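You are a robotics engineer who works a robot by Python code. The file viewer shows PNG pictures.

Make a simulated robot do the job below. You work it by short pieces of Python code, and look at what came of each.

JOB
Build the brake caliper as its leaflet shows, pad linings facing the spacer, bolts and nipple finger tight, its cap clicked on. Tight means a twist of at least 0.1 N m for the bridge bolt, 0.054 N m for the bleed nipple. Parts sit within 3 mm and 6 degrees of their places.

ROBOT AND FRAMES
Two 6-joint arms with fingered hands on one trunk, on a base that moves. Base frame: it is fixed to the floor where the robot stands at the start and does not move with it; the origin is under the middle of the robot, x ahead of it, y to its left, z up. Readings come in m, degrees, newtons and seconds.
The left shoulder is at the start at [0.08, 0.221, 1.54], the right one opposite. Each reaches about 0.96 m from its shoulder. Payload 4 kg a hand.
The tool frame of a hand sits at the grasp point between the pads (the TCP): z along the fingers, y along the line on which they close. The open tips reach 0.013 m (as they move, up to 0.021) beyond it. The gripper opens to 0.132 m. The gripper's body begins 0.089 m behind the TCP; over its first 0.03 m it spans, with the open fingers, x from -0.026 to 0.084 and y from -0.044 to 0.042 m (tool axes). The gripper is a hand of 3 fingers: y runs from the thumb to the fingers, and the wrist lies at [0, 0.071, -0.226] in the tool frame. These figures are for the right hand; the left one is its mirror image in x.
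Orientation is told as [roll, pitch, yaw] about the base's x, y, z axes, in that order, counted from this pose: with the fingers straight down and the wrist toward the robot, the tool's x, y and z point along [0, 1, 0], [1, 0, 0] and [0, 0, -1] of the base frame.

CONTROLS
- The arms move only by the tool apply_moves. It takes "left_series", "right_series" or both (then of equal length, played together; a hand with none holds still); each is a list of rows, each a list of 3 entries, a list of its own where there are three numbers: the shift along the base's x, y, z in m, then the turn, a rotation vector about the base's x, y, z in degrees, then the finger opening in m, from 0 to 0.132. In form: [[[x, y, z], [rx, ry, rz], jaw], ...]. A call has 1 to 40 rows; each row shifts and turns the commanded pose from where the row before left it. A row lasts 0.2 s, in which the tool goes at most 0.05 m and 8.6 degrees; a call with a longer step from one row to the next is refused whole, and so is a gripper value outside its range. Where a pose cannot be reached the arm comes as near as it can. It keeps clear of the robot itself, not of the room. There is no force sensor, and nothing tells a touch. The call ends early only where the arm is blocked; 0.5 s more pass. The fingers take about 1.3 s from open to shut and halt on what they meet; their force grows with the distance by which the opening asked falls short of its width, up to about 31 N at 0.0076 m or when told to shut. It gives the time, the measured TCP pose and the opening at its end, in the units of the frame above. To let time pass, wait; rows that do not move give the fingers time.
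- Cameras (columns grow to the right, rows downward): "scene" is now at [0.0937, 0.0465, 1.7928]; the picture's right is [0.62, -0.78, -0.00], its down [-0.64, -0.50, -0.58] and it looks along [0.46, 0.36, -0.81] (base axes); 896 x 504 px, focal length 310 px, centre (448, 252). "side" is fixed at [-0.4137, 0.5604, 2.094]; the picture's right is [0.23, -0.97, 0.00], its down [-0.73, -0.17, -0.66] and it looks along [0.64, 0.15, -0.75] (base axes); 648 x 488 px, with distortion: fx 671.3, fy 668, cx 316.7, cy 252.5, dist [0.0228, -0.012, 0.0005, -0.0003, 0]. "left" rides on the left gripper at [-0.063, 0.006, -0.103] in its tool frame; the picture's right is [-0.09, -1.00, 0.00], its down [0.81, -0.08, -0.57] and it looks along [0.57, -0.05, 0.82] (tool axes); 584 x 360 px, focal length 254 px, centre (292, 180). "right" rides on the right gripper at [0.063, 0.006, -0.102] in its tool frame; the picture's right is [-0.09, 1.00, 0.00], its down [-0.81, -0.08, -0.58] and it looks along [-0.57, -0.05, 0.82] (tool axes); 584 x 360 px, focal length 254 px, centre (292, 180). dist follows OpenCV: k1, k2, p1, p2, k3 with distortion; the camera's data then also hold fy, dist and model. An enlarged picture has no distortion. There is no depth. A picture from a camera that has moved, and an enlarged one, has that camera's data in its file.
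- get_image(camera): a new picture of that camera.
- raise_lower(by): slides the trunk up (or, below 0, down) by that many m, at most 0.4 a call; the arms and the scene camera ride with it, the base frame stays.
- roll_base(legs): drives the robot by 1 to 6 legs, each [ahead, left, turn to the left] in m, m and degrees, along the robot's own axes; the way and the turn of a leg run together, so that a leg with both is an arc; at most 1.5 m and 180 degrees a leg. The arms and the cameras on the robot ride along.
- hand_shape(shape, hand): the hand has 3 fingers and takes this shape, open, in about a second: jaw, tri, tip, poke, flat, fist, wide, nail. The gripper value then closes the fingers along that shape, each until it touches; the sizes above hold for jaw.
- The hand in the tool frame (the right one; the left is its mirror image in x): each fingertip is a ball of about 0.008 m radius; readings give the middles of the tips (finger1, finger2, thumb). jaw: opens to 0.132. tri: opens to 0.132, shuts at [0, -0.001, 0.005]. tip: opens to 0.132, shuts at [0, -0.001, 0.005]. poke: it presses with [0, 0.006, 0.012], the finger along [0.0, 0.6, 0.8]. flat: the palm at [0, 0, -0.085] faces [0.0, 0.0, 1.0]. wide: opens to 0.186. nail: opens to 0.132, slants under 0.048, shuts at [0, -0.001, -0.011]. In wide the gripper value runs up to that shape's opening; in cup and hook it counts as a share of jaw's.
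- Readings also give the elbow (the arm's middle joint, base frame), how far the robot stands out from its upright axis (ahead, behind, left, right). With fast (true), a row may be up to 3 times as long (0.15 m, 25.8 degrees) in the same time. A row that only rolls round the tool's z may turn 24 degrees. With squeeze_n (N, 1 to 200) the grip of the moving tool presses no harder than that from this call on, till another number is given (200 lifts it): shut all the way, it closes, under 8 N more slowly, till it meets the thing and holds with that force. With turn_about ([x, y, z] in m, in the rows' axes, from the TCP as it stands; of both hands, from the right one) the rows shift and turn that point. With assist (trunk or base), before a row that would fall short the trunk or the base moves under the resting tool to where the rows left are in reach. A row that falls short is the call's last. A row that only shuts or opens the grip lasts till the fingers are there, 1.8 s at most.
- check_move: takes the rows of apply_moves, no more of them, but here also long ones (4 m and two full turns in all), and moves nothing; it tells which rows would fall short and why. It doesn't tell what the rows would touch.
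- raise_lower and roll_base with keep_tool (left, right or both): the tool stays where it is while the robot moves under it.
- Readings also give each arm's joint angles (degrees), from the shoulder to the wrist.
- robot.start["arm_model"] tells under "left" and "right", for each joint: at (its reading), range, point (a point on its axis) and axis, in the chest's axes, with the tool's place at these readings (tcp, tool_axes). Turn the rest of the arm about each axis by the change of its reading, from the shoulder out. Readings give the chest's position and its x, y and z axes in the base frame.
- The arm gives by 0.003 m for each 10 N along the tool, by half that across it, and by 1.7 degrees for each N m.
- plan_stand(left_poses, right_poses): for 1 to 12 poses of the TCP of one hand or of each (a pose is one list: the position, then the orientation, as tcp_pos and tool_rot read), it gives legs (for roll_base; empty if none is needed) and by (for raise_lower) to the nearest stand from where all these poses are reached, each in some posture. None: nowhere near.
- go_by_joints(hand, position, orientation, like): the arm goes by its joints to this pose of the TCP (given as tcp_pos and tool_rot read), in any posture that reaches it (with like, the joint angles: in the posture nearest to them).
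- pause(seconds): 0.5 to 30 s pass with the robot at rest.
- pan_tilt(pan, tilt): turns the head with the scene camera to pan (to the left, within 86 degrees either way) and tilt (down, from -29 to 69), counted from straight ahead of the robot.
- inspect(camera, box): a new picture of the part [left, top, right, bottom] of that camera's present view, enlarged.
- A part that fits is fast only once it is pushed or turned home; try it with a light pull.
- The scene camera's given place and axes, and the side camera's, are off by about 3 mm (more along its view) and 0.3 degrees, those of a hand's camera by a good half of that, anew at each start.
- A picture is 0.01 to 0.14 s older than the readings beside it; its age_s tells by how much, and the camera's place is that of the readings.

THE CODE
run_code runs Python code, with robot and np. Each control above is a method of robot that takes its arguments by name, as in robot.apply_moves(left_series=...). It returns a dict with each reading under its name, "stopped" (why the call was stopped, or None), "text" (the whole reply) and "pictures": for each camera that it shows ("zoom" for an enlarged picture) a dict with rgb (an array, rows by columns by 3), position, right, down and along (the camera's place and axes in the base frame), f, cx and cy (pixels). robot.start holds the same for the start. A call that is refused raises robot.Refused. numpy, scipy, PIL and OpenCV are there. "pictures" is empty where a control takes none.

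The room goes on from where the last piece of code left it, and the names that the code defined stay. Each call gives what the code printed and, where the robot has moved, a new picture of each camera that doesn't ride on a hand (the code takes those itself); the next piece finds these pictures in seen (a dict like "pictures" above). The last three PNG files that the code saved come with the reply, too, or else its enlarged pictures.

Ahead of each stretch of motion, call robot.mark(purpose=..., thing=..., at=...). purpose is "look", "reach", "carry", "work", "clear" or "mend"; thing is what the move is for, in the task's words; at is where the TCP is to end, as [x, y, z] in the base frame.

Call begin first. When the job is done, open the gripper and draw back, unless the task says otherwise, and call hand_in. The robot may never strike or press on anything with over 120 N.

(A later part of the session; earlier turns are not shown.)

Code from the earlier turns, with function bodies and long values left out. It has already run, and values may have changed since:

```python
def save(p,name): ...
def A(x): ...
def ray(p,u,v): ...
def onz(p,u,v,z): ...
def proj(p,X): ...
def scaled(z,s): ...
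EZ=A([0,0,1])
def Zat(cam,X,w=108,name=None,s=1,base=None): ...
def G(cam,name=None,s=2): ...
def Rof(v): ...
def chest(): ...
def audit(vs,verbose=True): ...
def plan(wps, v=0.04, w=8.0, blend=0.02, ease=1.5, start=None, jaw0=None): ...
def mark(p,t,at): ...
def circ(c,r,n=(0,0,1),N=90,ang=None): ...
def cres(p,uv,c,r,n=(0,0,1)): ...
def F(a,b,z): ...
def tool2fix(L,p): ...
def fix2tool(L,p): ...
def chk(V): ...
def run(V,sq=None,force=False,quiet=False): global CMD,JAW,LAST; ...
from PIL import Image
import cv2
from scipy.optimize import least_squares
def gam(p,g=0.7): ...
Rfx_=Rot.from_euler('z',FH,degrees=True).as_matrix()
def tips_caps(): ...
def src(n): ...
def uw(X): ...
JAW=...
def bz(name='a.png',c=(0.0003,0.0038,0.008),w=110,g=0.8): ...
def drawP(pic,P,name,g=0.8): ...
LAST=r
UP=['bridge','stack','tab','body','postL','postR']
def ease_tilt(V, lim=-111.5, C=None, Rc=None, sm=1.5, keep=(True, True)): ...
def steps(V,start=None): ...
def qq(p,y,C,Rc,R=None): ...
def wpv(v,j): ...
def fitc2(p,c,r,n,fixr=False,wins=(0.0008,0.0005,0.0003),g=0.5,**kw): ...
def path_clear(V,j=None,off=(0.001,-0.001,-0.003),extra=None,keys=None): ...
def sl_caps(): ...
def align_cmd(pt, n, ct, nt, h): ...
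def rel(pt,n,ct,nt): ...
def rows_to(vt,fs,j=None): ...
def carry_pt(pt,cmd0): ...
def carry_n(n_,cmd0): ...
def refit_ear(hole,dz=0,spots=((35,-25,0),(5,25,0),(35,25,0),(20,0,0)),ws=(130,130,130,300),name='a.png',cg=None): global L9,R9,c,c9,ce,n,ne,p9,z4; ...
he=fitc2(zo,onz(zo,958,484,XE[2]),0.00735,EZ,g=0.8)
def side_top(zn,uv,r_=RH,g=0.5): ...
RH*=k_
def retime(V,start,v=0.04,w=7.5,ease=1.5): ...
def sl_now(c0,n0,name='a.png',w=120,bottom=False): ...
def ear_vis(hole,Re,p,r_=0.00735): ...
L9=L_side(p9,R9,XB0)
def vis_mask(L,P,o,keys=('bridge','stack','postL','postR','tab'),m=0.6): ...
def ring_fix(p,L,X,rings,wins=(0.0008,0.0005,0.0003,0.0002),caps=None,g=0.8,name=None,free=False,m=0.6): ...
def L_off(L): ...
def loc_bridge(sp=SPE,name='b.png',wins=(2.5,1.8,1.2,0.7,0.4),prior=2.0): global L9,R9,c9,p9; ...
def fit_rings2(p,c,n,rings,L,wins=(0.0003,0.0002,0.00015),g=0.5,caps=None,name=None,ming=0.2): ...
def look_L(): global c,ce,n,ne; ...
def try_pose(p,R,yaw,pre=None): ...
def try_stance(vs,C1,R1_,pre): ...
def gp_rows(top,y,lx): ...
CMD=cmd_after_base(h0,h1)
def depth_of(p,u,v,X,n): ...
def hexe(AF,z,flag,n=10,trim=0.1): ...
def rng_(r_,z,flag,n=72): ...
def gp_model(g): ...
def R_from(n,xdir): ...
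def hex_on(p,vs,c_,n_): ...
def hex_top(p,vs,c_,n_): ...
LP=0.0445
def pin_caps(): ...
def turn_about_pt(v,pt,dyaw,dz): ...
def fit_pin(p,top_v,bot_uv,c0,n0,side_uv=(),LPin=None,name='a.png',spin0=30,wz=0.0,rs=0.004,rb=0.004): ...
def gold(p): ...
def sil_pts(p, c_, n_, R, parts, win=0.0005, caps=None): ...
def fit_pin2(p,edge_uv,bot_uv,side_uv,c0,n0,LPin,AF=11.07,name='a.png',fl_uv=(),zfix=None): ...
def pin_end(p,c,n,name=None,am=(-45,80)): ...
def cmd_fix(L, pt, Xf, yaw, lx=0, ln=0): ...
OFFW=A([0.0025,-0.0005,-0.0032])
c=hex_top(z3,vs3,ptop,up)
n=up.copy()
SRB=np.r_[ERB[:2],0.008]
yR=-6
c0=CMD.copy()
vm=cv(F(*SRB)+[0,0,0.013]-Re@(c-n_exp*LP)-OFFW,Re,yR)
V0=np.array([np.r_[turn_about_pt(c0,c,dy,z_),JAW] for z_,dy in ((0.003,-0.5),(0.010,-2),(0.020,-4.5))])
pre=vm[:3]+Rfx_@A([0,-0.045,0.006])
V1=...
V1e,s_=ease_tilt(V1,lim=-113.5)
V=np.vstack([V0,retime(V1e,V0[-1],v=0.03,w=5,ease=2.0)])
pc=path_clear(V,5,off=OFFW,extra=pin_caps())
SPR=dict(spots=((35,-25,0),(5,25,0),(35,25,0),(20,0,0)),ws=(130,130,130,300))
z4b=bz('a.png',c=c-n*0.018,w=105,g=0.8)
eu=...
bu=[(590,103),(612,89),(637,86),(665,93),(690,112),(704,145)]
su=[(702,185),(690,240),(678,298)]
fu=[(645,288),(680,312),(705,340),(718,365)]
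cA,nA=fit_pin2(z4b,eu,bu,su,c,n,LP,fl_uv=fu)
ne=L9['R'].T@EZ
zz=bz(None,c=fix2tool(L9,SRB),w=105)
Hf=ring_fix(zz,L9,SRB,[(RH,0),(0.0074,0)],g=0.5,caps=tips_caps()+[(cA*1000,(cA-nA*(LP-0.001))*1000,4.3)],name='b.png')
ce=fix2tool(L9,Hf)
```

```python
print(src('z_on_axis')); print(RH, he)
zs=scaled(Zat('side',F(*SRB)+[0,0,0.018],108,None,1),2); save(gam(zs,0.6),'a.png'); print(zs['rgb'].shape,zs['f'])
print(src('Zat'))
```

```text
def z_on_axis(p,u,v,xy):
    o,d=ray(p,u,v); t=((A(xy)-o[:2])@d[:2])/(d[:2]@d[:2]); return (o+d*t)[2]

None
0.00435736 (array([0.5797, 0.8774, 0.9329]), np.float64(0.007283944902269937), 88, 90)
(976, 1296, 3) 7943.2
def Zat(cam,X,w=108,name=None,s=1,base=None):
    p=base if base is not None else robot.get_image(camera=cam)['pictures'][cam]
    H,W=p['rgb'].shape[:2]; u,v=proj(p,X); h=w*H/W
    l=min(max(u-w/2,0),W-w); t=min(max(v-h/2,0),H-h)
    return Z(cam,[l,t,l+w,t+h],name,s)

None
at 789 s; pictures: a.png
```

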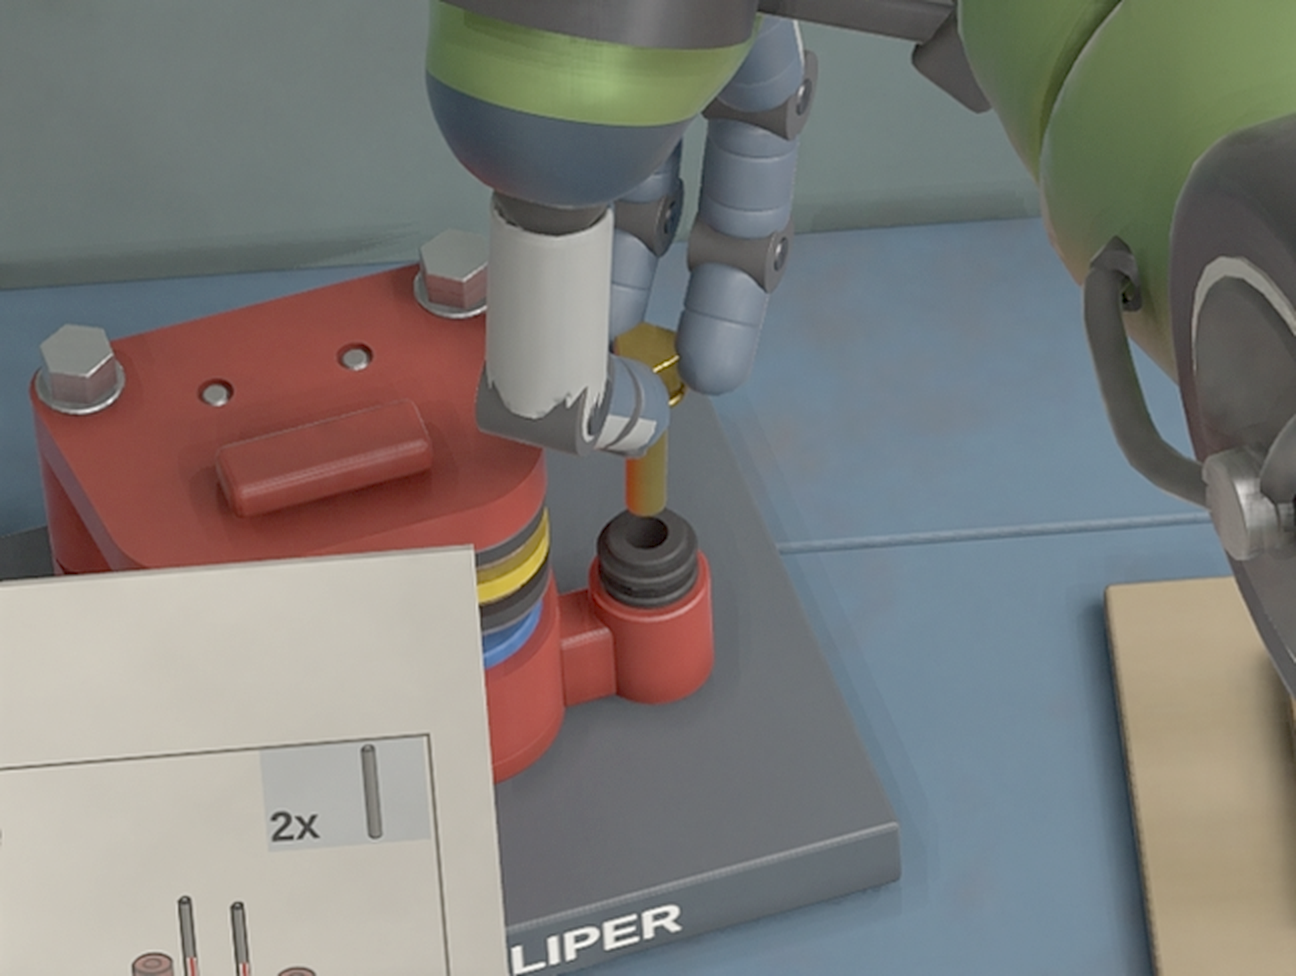

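```python
def side_rel(zs,hole_uv=(648,533),g=0.5):
    h_=fitc2(zs,onz(zs,*hole_uv,F(*SRB)[2]+0.008),RH,EZ,g=g); print('hole px',np.round(proj(zs,h_[0]),1),h_[1:]); return h_[0]
def tri_rel(zs,Hs,uv,Xt,pcam):
    # Xt: tool-frame point seen by the hand camera (depth uncertain); slide it along that ray till it meets the side camera's ray
    o=A(pcam['position']); to_w=lambda X: Hs+Rfx_@(tool2fix(L9,X)-Hf)
    os_,ds=ray(zs,*uv); a0=to_w(Xt); da=a0-to_w(o); da/=np.linalg.norm(da); ds=ds/np.linalg.norm(ds)
    t=np.linalg.lstsq(np.c_[da,-ds],os_-a0,rcond=None)[0]; gap=np.linalg.norm(a0+da*t[0]-os_-ds*t[1])
    X=Xt+(Xt-o)/np.linalg.norm(Xt-o)*t[0]; print('slide',round(t[0]*1000,2),'gap',round(gap*1000,2),(X*1000).round(2)); return X
Hs=side_rel(zs)
im=zs['rgb'][300:580,570:730]; save(cv2.resize(gam(zs,0.6)['rgb'][300:580,570:730] if isinstance(gam(zs,0.6),dict) else gam(zs,0.6)[300:580,570:730],None,fx=4,fy=4,interpolation=cv2.INTER_CUBIC),'a.png')
```

```text
hole px [645.4 532.5] (np.float64(0.004293386347529983), 70, 83)
Traceback (most recent call last):
  File "code574", line 10, in <module>
    im=zs['rgb'][300:580,570:730]; save(cv2.resize(gam(zs,0.6)['rgb'][300:580,570:730] if isinstance(gam(zs,0.6),dict) else gam(zs,0.6)[300:580,570:730],None,fx=4,fy=4,interpolation=cv2.INTER_CUBIC),'a.png')
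                                   ~~~~^^^^^^^^^^^^^^^^^^^^^^^^^^^^^^^^^^^^^^^^^^^^^^^^^^^^^^^^^^^^^^^^^^^^^^^^^^^^^^^^^^^^^^^^^^^^^^^^^^^^^^^^^^^^^^^^^^^^^^^^^^^^^^^^^^^^^^^^^^^^^^^^^^^^^^^^^^^^^^^^^^^^^^^^
  File "code1", line 7, in save
    Image.fromarray(p['rgb']).save(name)
                    ~^^^^^^^
IndexError: only integers, slices (`:`), ellipsis (`...`), numpy.newaxis (`None`) and integer or boolean arrays are valid indices
at 789 s; pictures: none, as the robot has not moved
```

```python
def crop(p,box,k=4,g=0.6,name='a.png'):
    l,t,r_,b_=box; im=cv2.resize(p['rgb'][t:b_,l:r_],None,fx=k,fy=k,interpolation=cv2.INTER_CUBIC)
    Image.fromarray((255*(im/255.)**g).astype(np.uint8)).save(name)
crop(zs,(540,310,760,570))
```

```text
at 789 s; pictures: a.png
```

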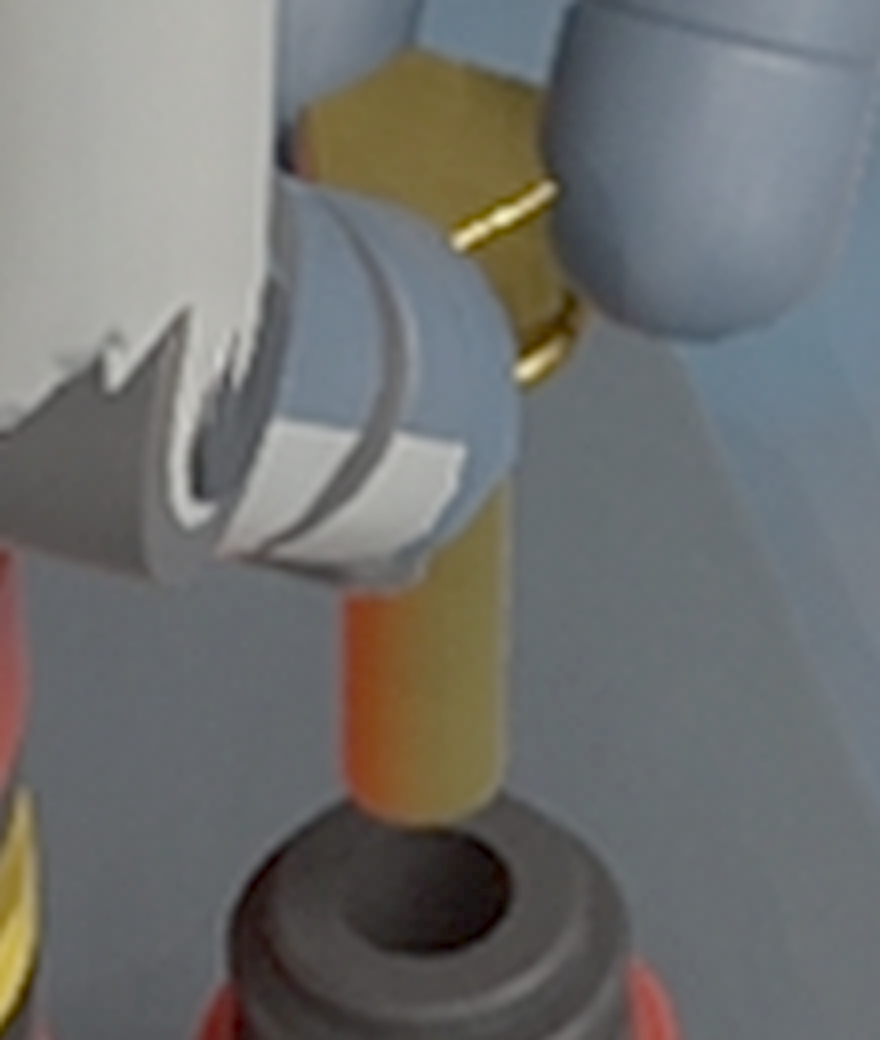

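```python
Hs=onz(zs,646.2,532.3,F(*SRB)[2]+0.008)
b_=tri_rel(zs,Hs,(646,501),cA-nA*(LP-0.0004),z4b); t_=tri_rel(zs,Hs,(648.7,346.8),cA,z4b)
n_=(t_-b_)/np.linalg.norm(t_-b_); print(np.linalg.norm(t_-b_)+0.0004,np.degrees(n_[:2])); rel(b_-n_*0.0004,n_,ce,ne)
```

```text
slide 4.02 gap 0.25 [ 0.94  0.48 45.64]
slide 4.9 gap 0.49 [-0.13  5.15  2.34]
0.04396494131087233 [-1.4077  6.1375]
height 7.98 lateral [0.25 0.77 0.07] tilt diff [-2.4  1.3]
at 789 s; pictures: none, as the robot has not moved
```

```python
n=n_.copy(); bot=b_-n*0.0004; c=bot+n*LP
vt=align_cmd(bot,n,ce,ne,0.0025); fs=A([0.2,0.55,0.87,1]); V=rows_to(vt,list(zip(fs,fs))); print(steps(V),chk(V),[qq(v[:3]+OFFW,0,*chest(),Rof(v)) for v in V])
pc=path_clear(V,3,off=L_off(L9),keys=UP); print(pc,(V[:,:3]-CMD[:3]).round(4))
for yw in (-8,-6,-4,-2,0,2.5):
    print(yw,[path_clear(np.array([np.r_[turn_about_pt(align_cmd(bot,n,ce,ne,h),c,yw-CMD[5],0),0.003]]),3,off=L_off(L9),keys=UP)[0] for h in (0.0025,-0.005,-0.012,-0.02,-0.026,-0.0315)])
```

```text
(np.float64(0.0021), np.float64(0.94)) ok [(58, -112, 102), (57, -112, 100), (57, -112, 98), (57, -111, 97)]
[(8.1, 'f2', 'bridge'), (6.3, 'f2', 'bridge'), (4.6, 'f2', 'bridge'), (4.0, 'f2', 'bridge')] [[-0.0003  0.0004 -0.0011]
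 [-0.0009  0.001  -0.0031]
 [-0.0014  0.0016 -0.0048]
 [-0.0016  0.0018 -0.0056]]
-8 [(4.3, 'f2', 'bridge'), (2.5, 'f2', 'bridge'), (2.2, 'tm', 'bridge'), (1.4, 'tm', 'bridge'), (1.4, 'tm', 'bridge'), (1.2, 'td', 'stack')]
-6 [(4.0, 'f2', 'bridge'), (2.1, 'f2', 'bridge'), (2.2, 'f2', 'bridge'), (2.3, 'td', 'bridge'), (2.4, 'tm', 'bridge'), (2.2, 'td', 'stack')]
-4 [(3.7, 'f2', 'bridge'), (1.7, 'f2', 'bridge'), (1.8, 'f2', 'bridge'), (2.3, 'f2', 'bridge'), (3.3, 'td', 'bridge'), (3.2, 'tm', 'stack')]
-2 [(3.3, 'f2', 'bridge'), (1.3, 'f2', 'bridge'), (1.4, 'f2', 'bridge'), (2.0, 'f2', 'bridge'), (3.9, 'f2', 'bridge'), (4.1, 'td', 'stack')]
0 [(3.0, 'f2', 'bridge'), (1.0, 'f2', 'bridge'), (1.0, 'f2', 'bridge'), (1.6, 'f2', 'bridge'), (3.4, 'f2', 'bridge'), (5.1, 'tm', 'stack')]
2.5 [(2.7, 'f2', 'bridge'), (0.5, 'f2', 'bridge'), (0.6, 'f2', 'bridge'), (1.2, 'f2', 'bridge'), (2.8, 'f2', 'bridge'), (4.2, 'd', 'bridge')]
at 789 s; pictures: scene, side
```

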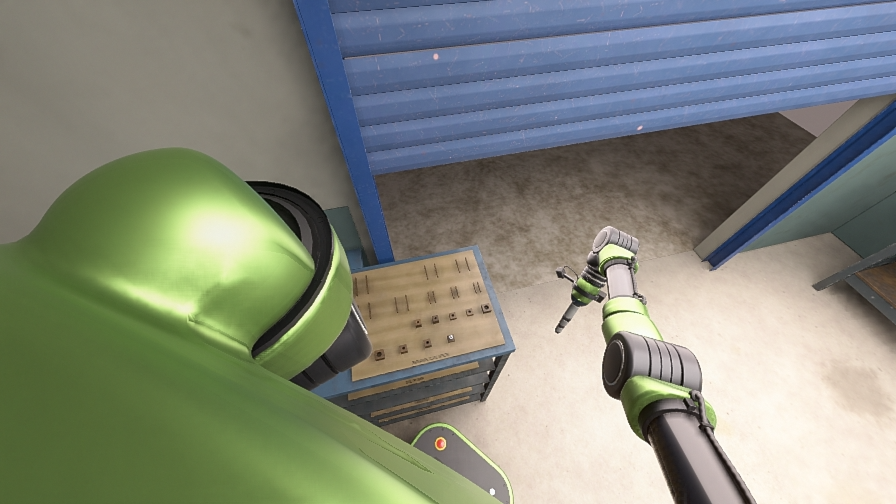

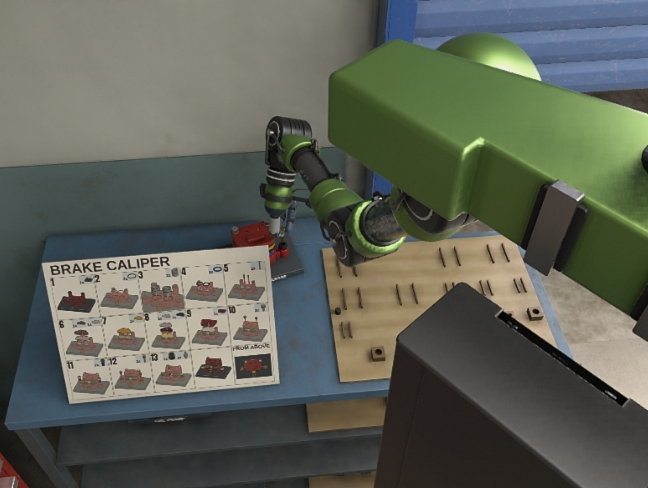

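```python
r=run(V,sq=4,force=True); print(LAST['left_fingertips'])
loc_bridge(sp=SPR,name=None); ne=L9['R'].T@EZ
zz=bz(None,c=c-n*LP,w=98); bot2,uv=pin_end(zz,c,n)
Hf=ring_fix(zz,L9,Hf,[(RH,0),(0.0074,0)],g=0.5,caps=tips_caps()+[(c*1000,(c-n*(LP-0.001))*1000,4.3)]); ce=fix2tool(L9,Hf); rel(bot2,n,ce,ne)
drawP(zz,np.vstack([circ(bot2+n*0.0004,0.004,n,40),circ(ce,RH,ne,60),circ(ce,0.0074,ne,60)]),'a.png',0.6)
zs=scaled(Zat('side',F(*SRB)+[0,0,0.018],108,None,1),2); crop(zs,(540,330,760,590),name='b.png')
```

```text
t 790.3 stop None | tcp [0.5782 0.8786 0.9867] tilt [-1.83 -6.25] yaw -5.77 | meas-cmd mm [ 4.1 -1.  -3.8] [0.5  0.05 0.1 ] | open 0.0056 trunk 1.5788
[[-0.0121, 0.0076, 0.0045], [0.012, 0.0097, 0.0056], [0.0005, -0.01, 0.0025]]
part at [ 49.44 -33.27   7.02] a [0.6266 0.7763 0.0688] up [-0.0249  0.1082 -0.9938] n 295 inl 237 med 0.052 g [18.8  24.15  1.88  9.97  4.45  3.53 12.  ]
tool [ -5.53 -58.46  57.01  -5.    -3.95 -38.73] dfix [-0.37 -0.42  0.77]
pin end [ 0.78  0.42 46.04] 35 37
ring [ -1.55 -61.74   8.  ] dr -0.0 inl 110 115
height 3.28 lateral [-0.3   0.24  0.03] tilt diff [ 0.  -0.1]
at 790 s; pictures: scene, side, a.png, b.png
```

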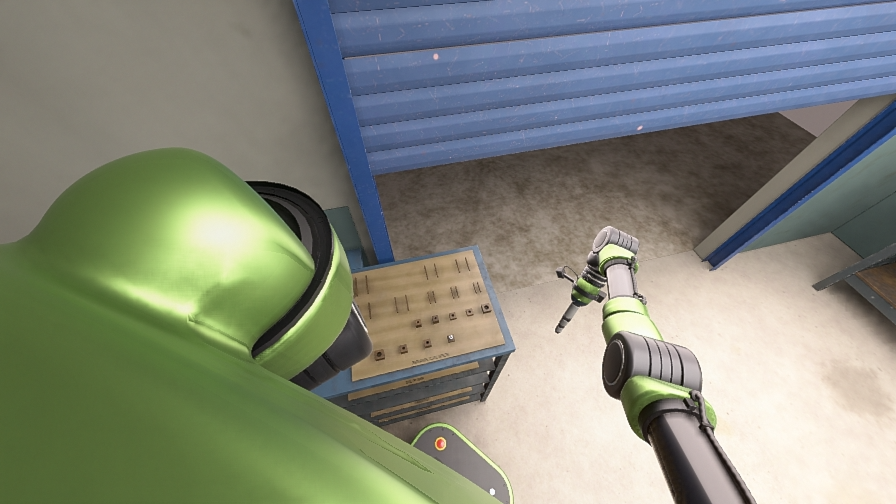

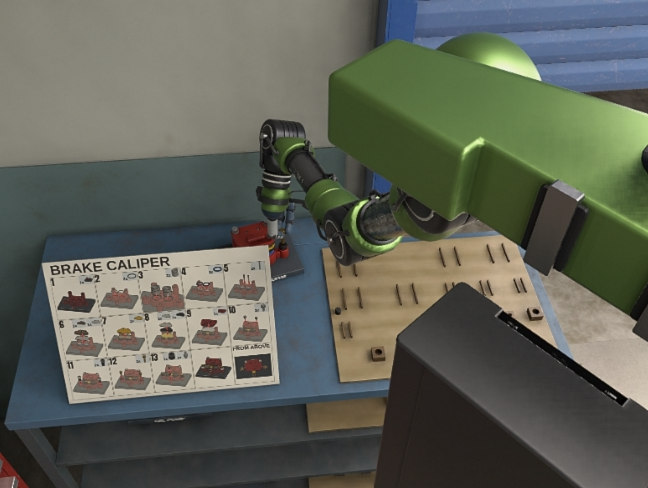

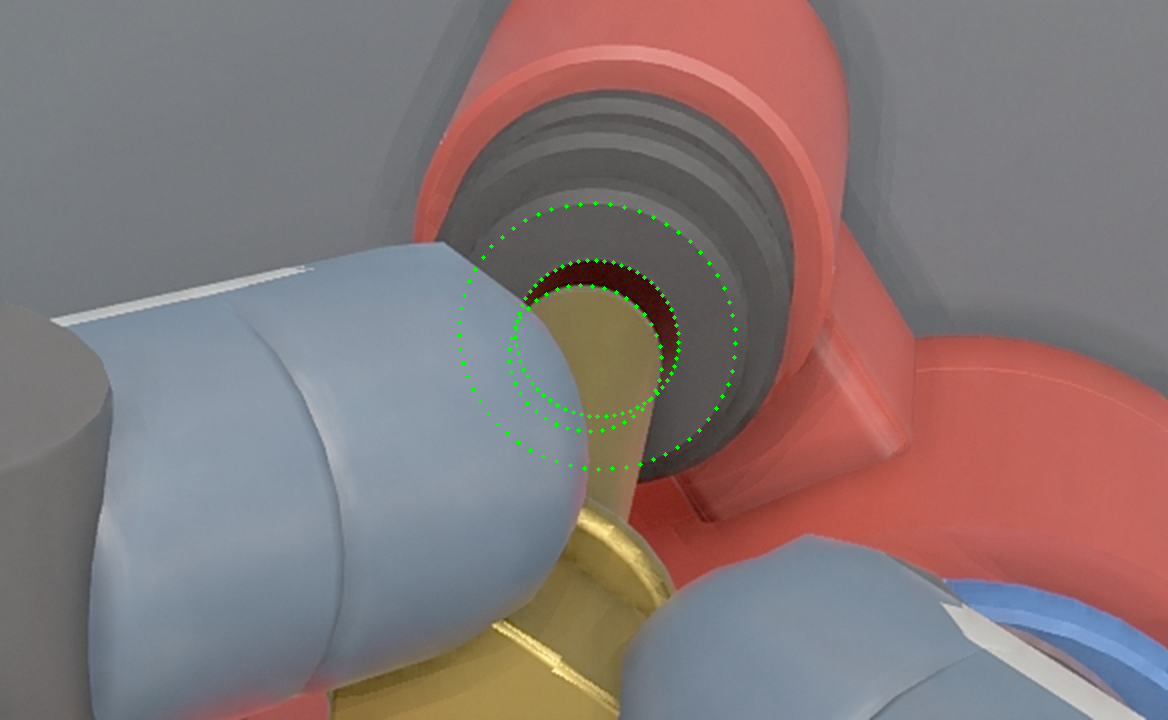

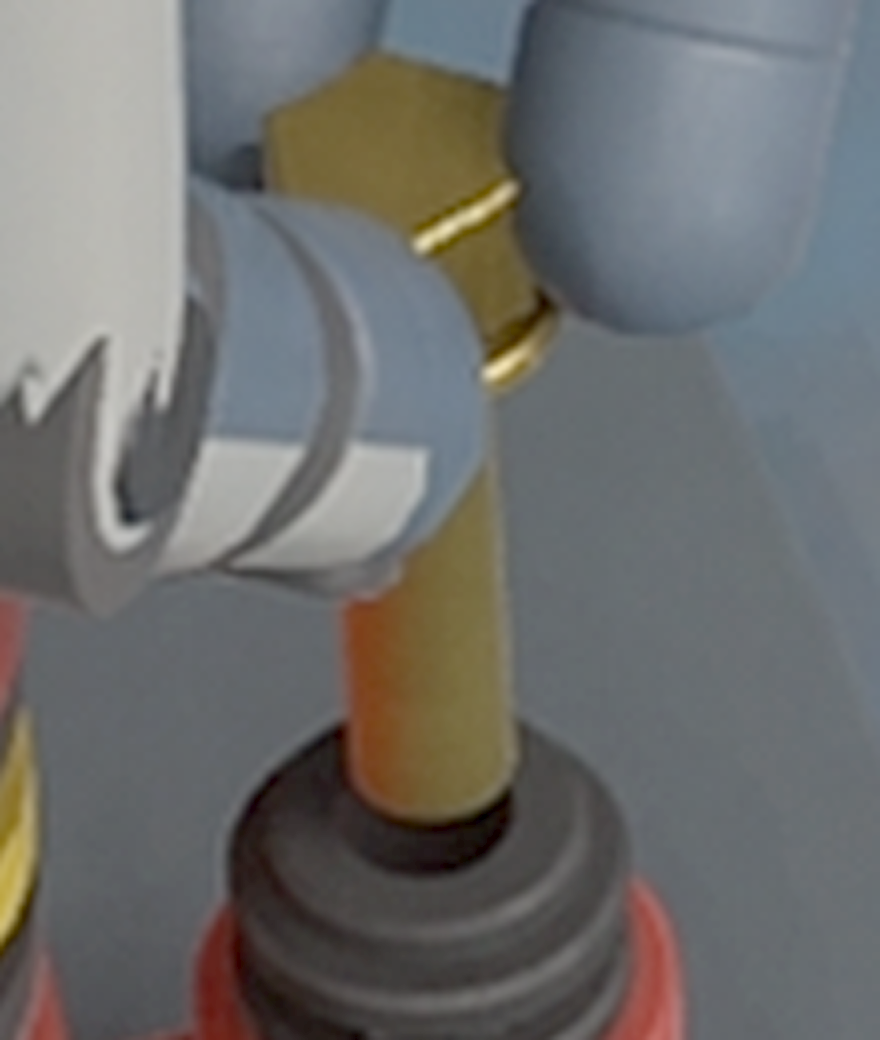

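```python
bot=bot2+A([-0.0001,0,0]); c=bot+n*LP
vt=align_cmd(bot,n,ce,ne,-0.004)
V=rows_to(vt,((0.8,0.12),(1,0.3),(1,0.5),(1,0.75),(1,1))); print((V[:,:3]-CMD[:3]).round(4),path_clear(V,3,off=L_off(L9),keys=UP))
r=run(V,sq=4,force=chk(V)=='ok'); print(LAST['left_fingertips'])
loc_bridge(sp=SPR,name=None); ne=L9['R'].T@EZ; ce=fix2tool(L9,Hf); rel(bot,n,ce,ne); z4b=bz('a.png',c=c-n*0.018,w=110,g=0.7)
zs=scaled(Zat('side',F(*SRB)+[0,0,0.018],108,None,1),2); crop(zs,(540,330,760,590),name='b.png')
```

```text
[[-0.0001  0.0003 -0.0009]
 [-0.0001  0.0004 -0.0022]
 [-0.0001  0.0004 -0.0036]
 [-0.0001  0.0004 -0.0055]
 [-0.0001  0.0004 -0.0073]] [(3.8, 'f2', 'bridge'), (3.1, 'f2', 'bridge'), (2.6, 'f2', 'bridge'), (2.1, 'f2', 'bridge'), (1.8, 'f2', 'bridge')]
t 791.9 stop None | tcp [0.5772 0.8805 0.9822] tilt [-1.94 -6.54] yaw -5.58 | meas-cmd mm [ 3.2  0.5 -1. ] [ 0.37 -0.31  0.29] | open 0.0067 trunk 1.5796
[[-0.012, 0.0083, 0.0036], [0.012, 0.0097, 0.0056], [0.0005, -0.01, 0.0025]]
part at [ 47.65 -32.62   2.23] a [0.6267 0.776  0.0714] up [-0.0247  0.1113 -0.9935] n 282 inl 223 med 0.057 g [18.8  24.15  1.88  9.97  4.45  3.53 12.  ]
tool [ -4.61 -57.06  52.23  -5.11  -4.1  -38.74] dfix [ 0.09  0.39 -0.51]
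height -1.48 lateral [ 1.28  0.23 -0.01] tilt diff [ 0.  -0.2]
at 792 s; pictures: scene, side, a.png, b.png
```

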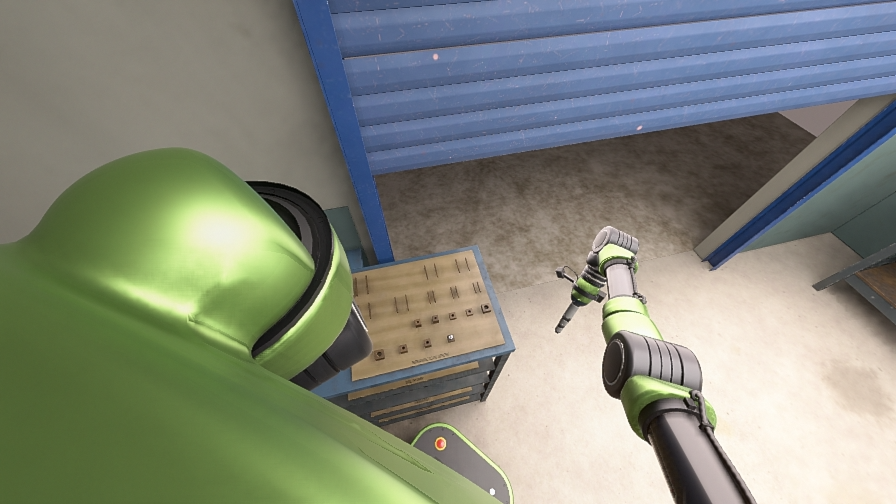

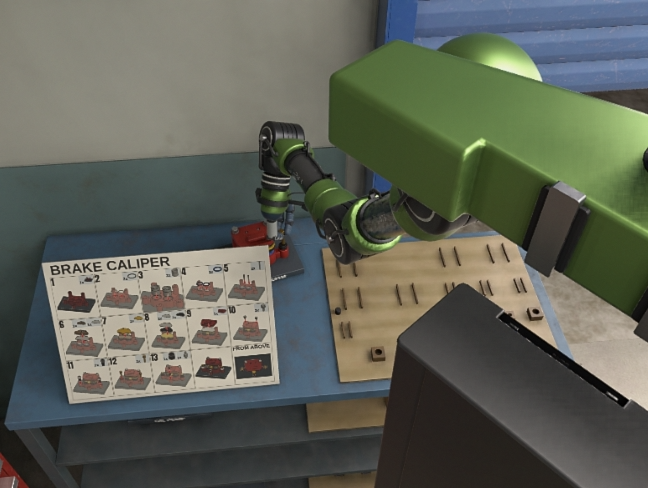

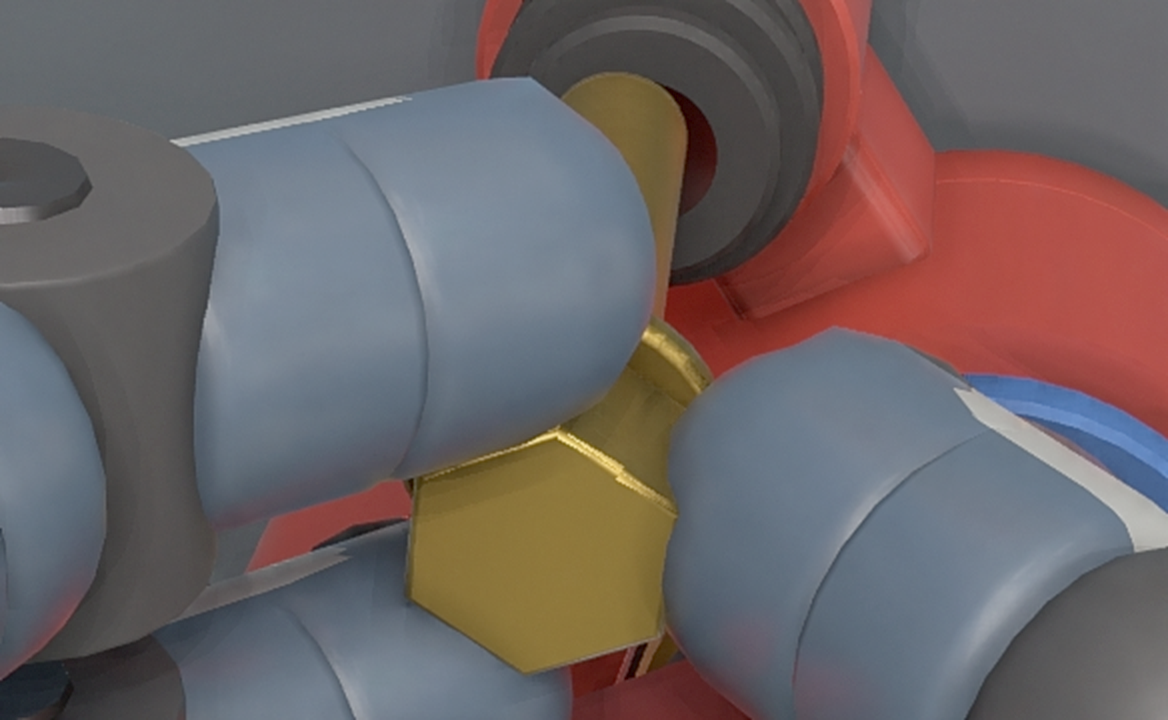

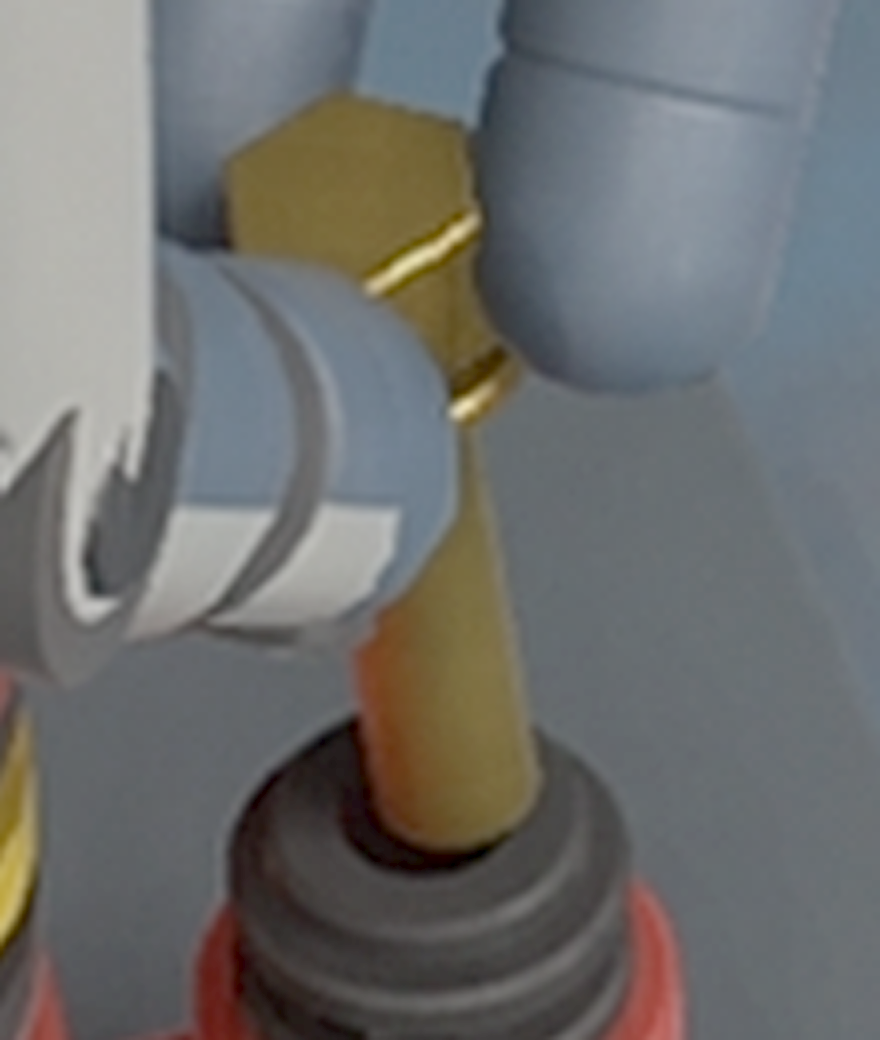

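```python
vs=[(558,434),(677,514),(662,634),(527,673),(409,597),(417,477)]
cT=hex_top(z4b,vs,c,n); print(cT*1000)
t_=tri_rel(zs,Hs,(628.5,377.5),cT,z4b)
bu=A([(563,96),(585,79),(615,72),(645,77),(672,98),(686,125)])
b0=bot+A([-0.003,0.001,-0.001]); e1=np.cross([0,1.,0],n); e2=np.cross(n,e1)
s=least_squares(lambda y:cres(z4b,bu,b0+y[0]*e1+y[1]*e2,0.004,n)*1e3,[0,0],x_scale=1e-3); b0=b0+s.x[0]*e1+s.x[1]*e2
b_=tri_rel(zs,Hs,(655,527.5),b0,z4b); n_=(t_-b_)/np.linalg.norm(t_-b_); print(np.linalg.norm(t_-b_)+0.0004,np.degrees(n_[:2])); rel(b_-n_*0.0004,n_,ce,ne)
```

```text
[-0.7631  4.7941 -1.1477]
slide 1.89 gap 0.42 [0.23 4.78 0.47]
slide -0.97 gap 0.35 [-1.64  1.78 44.16]
0.0442308021506574 [2.4369 3.9126]
height 0.2 lateral [-1.02  1.38  0.18] tilt diff [ 3.9 -2.5]
at 792 s; pictures: none, as the robot has not moved
```

```python
n=n_.copy(); bot=b_-n*0.0004; c=bot+n*LP
vt=align_cmd(bot,n,ce,ne,0.0015); vt[2]+=0.0025
V=rows_to(vt,((0.0,0.45),(0.2,0.85),(0.65,1),(1,1))); print((V[:,:3]-CMD[:3]).round(4),V[-1],path_clear(V,3,off=L_off(L9)-[0,0,0.0025],keys=UP),chk(V),[qq(v[:3]+OFFW,0,*chest(),Rof(v)) for v in V])
```

```text
[[ 0.      0.      0.0019]
 [ 0.0001 -0.0004  0.0035]
 [ 0.0002 -0.0013  0.0041]
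 [ 0.0003 -0.002   0.0041]] [ 0.5743  0.878   0.9873  1.7634 -4.1782 -6.0546  0.001 ] [(1.0, 'f2', 'bridge'), (1.8, 'f2', 'bridge'), (2.7, 'f2', 'bridge'), (3.3, 'f2', 'bridge')] ok [(54, -110, 97), (55, -110, 99), (56, -111, 103), (56, -111, 106)]
at 792 s; pictures: scene, side
```

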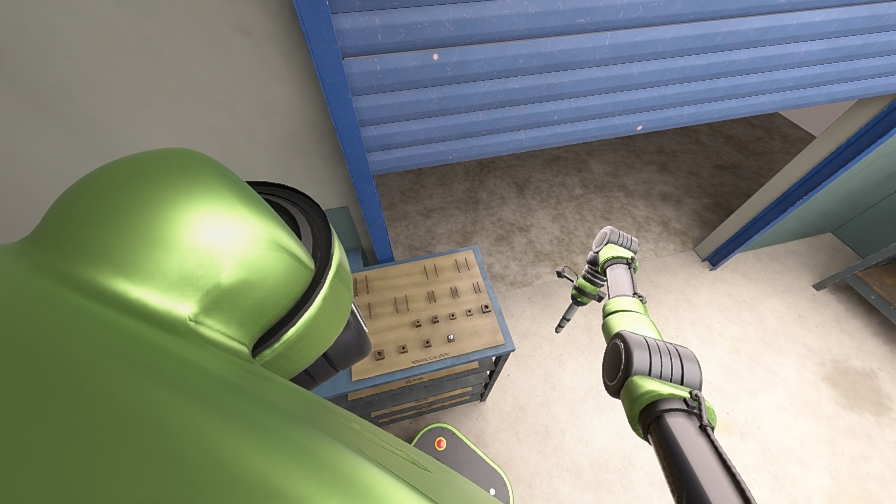

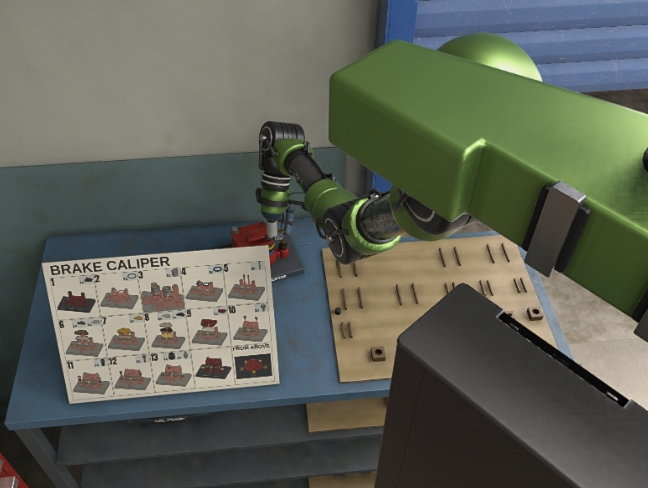

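```python
V=rows_to(vt,((0.0,0.45),(0.15,0.85),(0.45,1),(0.6,1)))
mark('mend','guide pin',V[-1]); r=run(V,sq=4,force=True); print(LAST['left_fingertips'])
loc_bridge(sp=SPR,name=None); ne=L9['R'].T@EZ; ce=fix2tool(L9,Hf); z4b=bz('a.png',c=c-n*0.018,w=110,g=0.7)
zs=scaled(Zat('side',F(*SRB)+[0,0,0.018],108,None,1),2); crop(zs,(540,330,760,590),name='b.png')
```

```text
t 793.1 stop None | tcp [0.5773 0.8782 0.983 ] tilt [ 0.28 -5.15] yaw -5.76 | meas-cmd mm [ 3.1 -0.6 -4.3] [ 0.15 -0.15  0.22] | open 0.0058 trunk 1.5786
[[-0.012, 0.0083, 0.0036], [0.012, 0.0097, 0.0056], [0.0005, -0.01, 0.0025]]
part at [ 49.51 -32.5    6.55] a [0.6269 0.7756 0.0737] up [ 0.011   0.0857 -0.9963] n 312 inl 244 med 0.057 g [18.8  24.15  1.88  9.97  4.45  3.53 12.  ]
tool [ -6.21 -58.5   53.97  -2.59  -4.23 -38.85] dfix [-0.28  0.15  1.65]
at 793 s; pictures: scene, side, a.png, b.png
```

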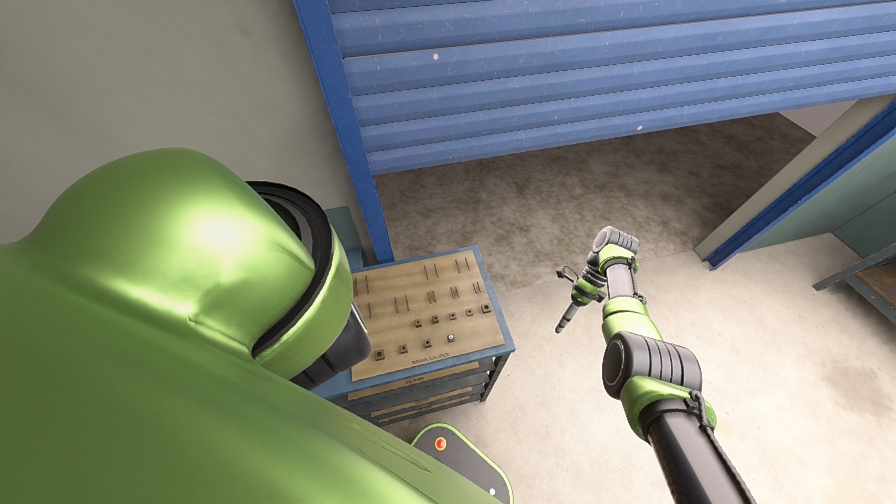

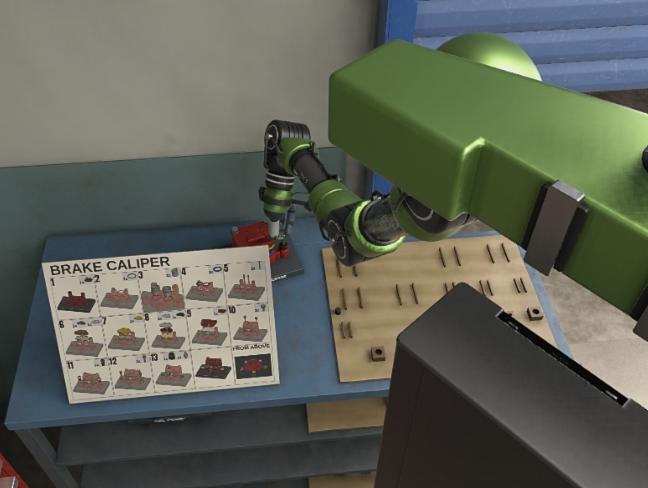

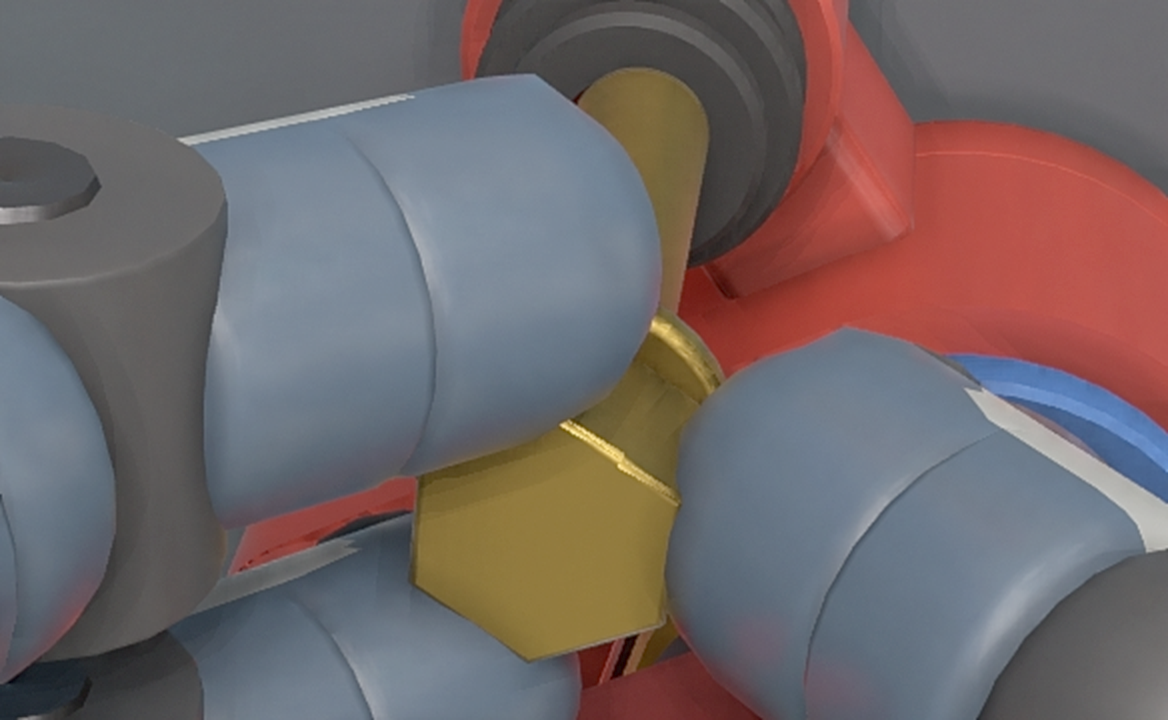

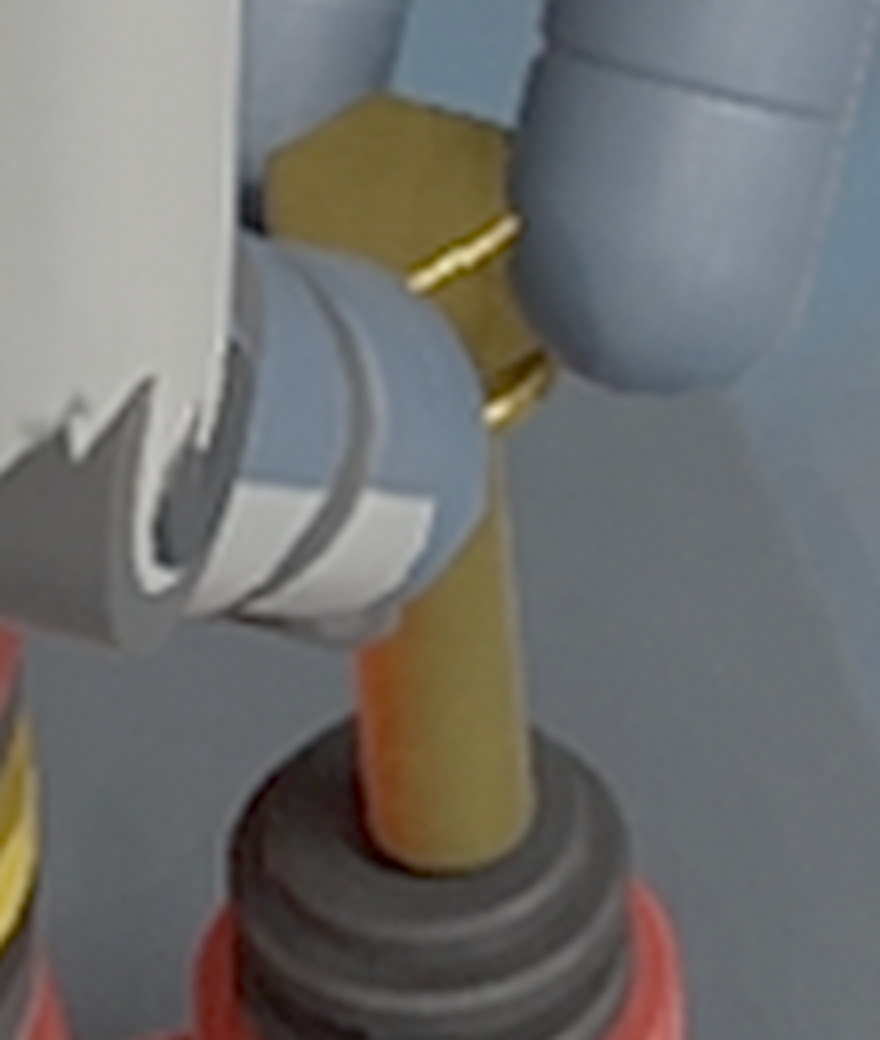

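```python
def pin_two(vs,bu,top_s,bot_s,b0):
    cT=hex_top(z4b,vs,c,n) if len(vs)==6 else None
    t_=tri_rel(zs,Hs,(540+top_s[0]/4,330+top_s[1]/4),cT,z4b); e1=np.cross([0,1.,0],n); e2=np.cross(n,e1)
    s=least_squares(lambda y:cres(z4b,A(bu),b0+y[0]*e1+y[1]*e2,0.004,n)*1e3,[0,0],x_scale=1e-3); b0=b0+s.x[0]*e1+s.x[1]*e2
    b_=tri_rel(zs,Hs,(540+bot_s[0]/4,330+bot_s[1]/4),b0,z4b); n_=(t_-b_)/np.linalg.norm(t_-b_); print(np.linalg.norm(t_-b_)+0.0004,np.degrees(n_[:2])); rel(b_-n_*0.0004,n_,ce,ne); return b_-n_*0.0004,n_
zz=bz(None,c=fix2tool(L9,Hf),w=98)
H2=ring_fix(zz,L9,Hf,[(0.0074,0)],g=0.5,caps=tips_caps()+[(c*1000,(c-n*(LP-0.001))*1000,5.3)],name='a.png'); ce=fix2tool(L9,Hf)
b_,n_=pin_two([(562,421),(680,503),(664,621),(529,659),(413,582),(421,465)],[(582,98),(603,78),(635,68),(668,75),(694,96),(708,130)],(395,192),(452,809),bot)
```

```text
ring [ -1.59 -61.79   8.  ] dr -0.0 inl 50 52
slide 4.02 gap 0.45 [0.26 5.14 1.58]
slide 0.33 gap 0.17 [-1.67  1.19 44.81]
0.0438587522785536 [2.5444 5.2027]
height 1.01 lateral [-1.59 -0.64 -0.07] tilt diff [1.9 0.3]
at 793 s; pictures: a.png
```

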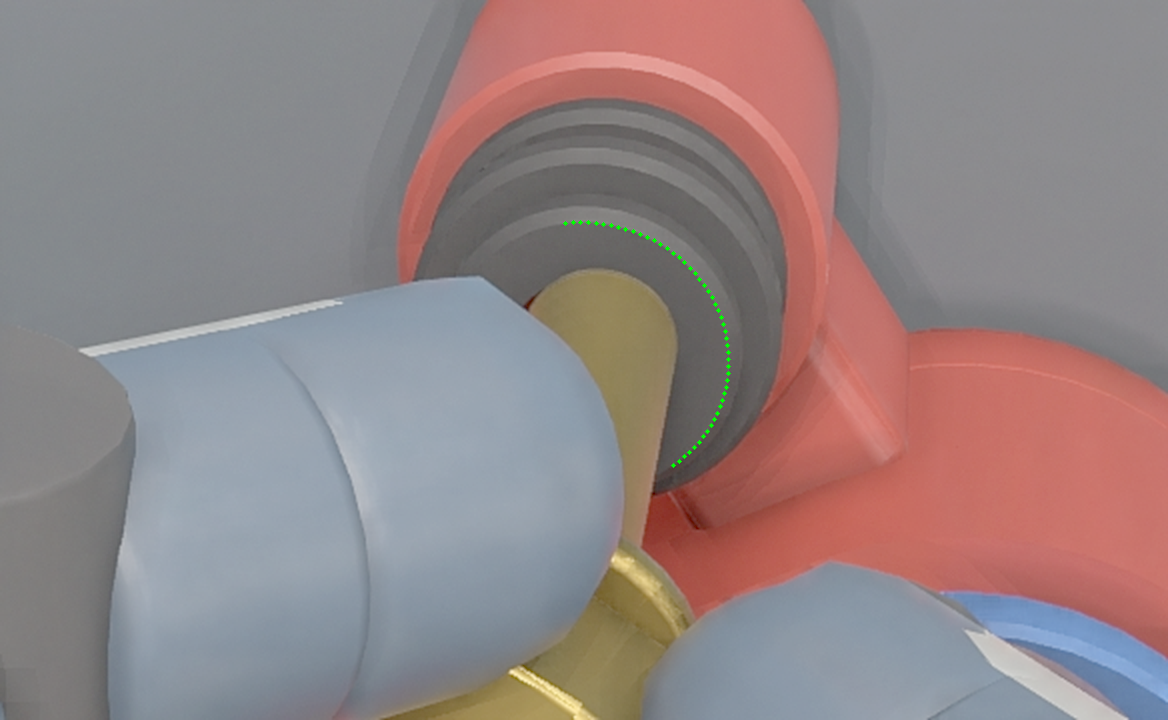

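```python
n=n_.copy(); bot=b_.copy(); c=bot+n*LP
nh=(n+ne)/2; nh/=np.linalg.norm(nh)
vt=align_cmd(bot,nh,ce,ne,0.0010); vt[:3]+=Rof(CMD)@A([-0.0001,0,0])
V=rows_to(vt,((0.5,0.5),(1,1))); print((V[:,:3]-CMD[:3]).round(4),chk(V))
r=run(V,sq=4,force=True); print(LAST['left_fingertips'])
loc_bridge(sp=SPR,name=None); ne=L9['R'].T@EZ; ce=fix2tool(L9,Hf); rel(bot,n,ce,ne); z4b=bz('a.png',c=c-n*0.018,w=110,g=0.7)
zs=scaled(Zat('side',F(*SRB)+[0,0,0.018],108,None,1),2); crop(zs,(540,330,760,590),name='b.png')
```

```text
[[ 0.0003  0.0003 -0.    ]
 [ 0.0006  0.0007 -0.    ]] ok
t 793.9 stop None | tcp [0.5767 0.8789 0.9836] tilt [ 1.14 -5.54] yaw -5.82 | meas-cmd mm [ 1.9 -0.6 -3.7] [ 0.07 -0.3   0.2 ] | open 0.0063 trunk 1.5786
[[-0.012, 0.0083, 0.0036], [0.012, 0.0092, 0.0037], [0.0005, -0.01, 0.0025]]
part at [ 48.68 -33.08   6.98] a [0.6257 0.7754 0.0856] up [ 0.0267  0.0884 -0.9957] n 309 inl 241 med 0.065 g [18.8  24.15  1.88  9.97  4.45  3.53 12.  ]
tool [ -5.31 -58.3   53.77  -1.98  -4.91 -38.81] dfix [-0.6   1.23 -0.69]
height 0.8 lateral [-0.15  0.06  0.  ] tilt diff [1.  0.1]
at 794 s; pictures: scene, side, a.png, b.png
```

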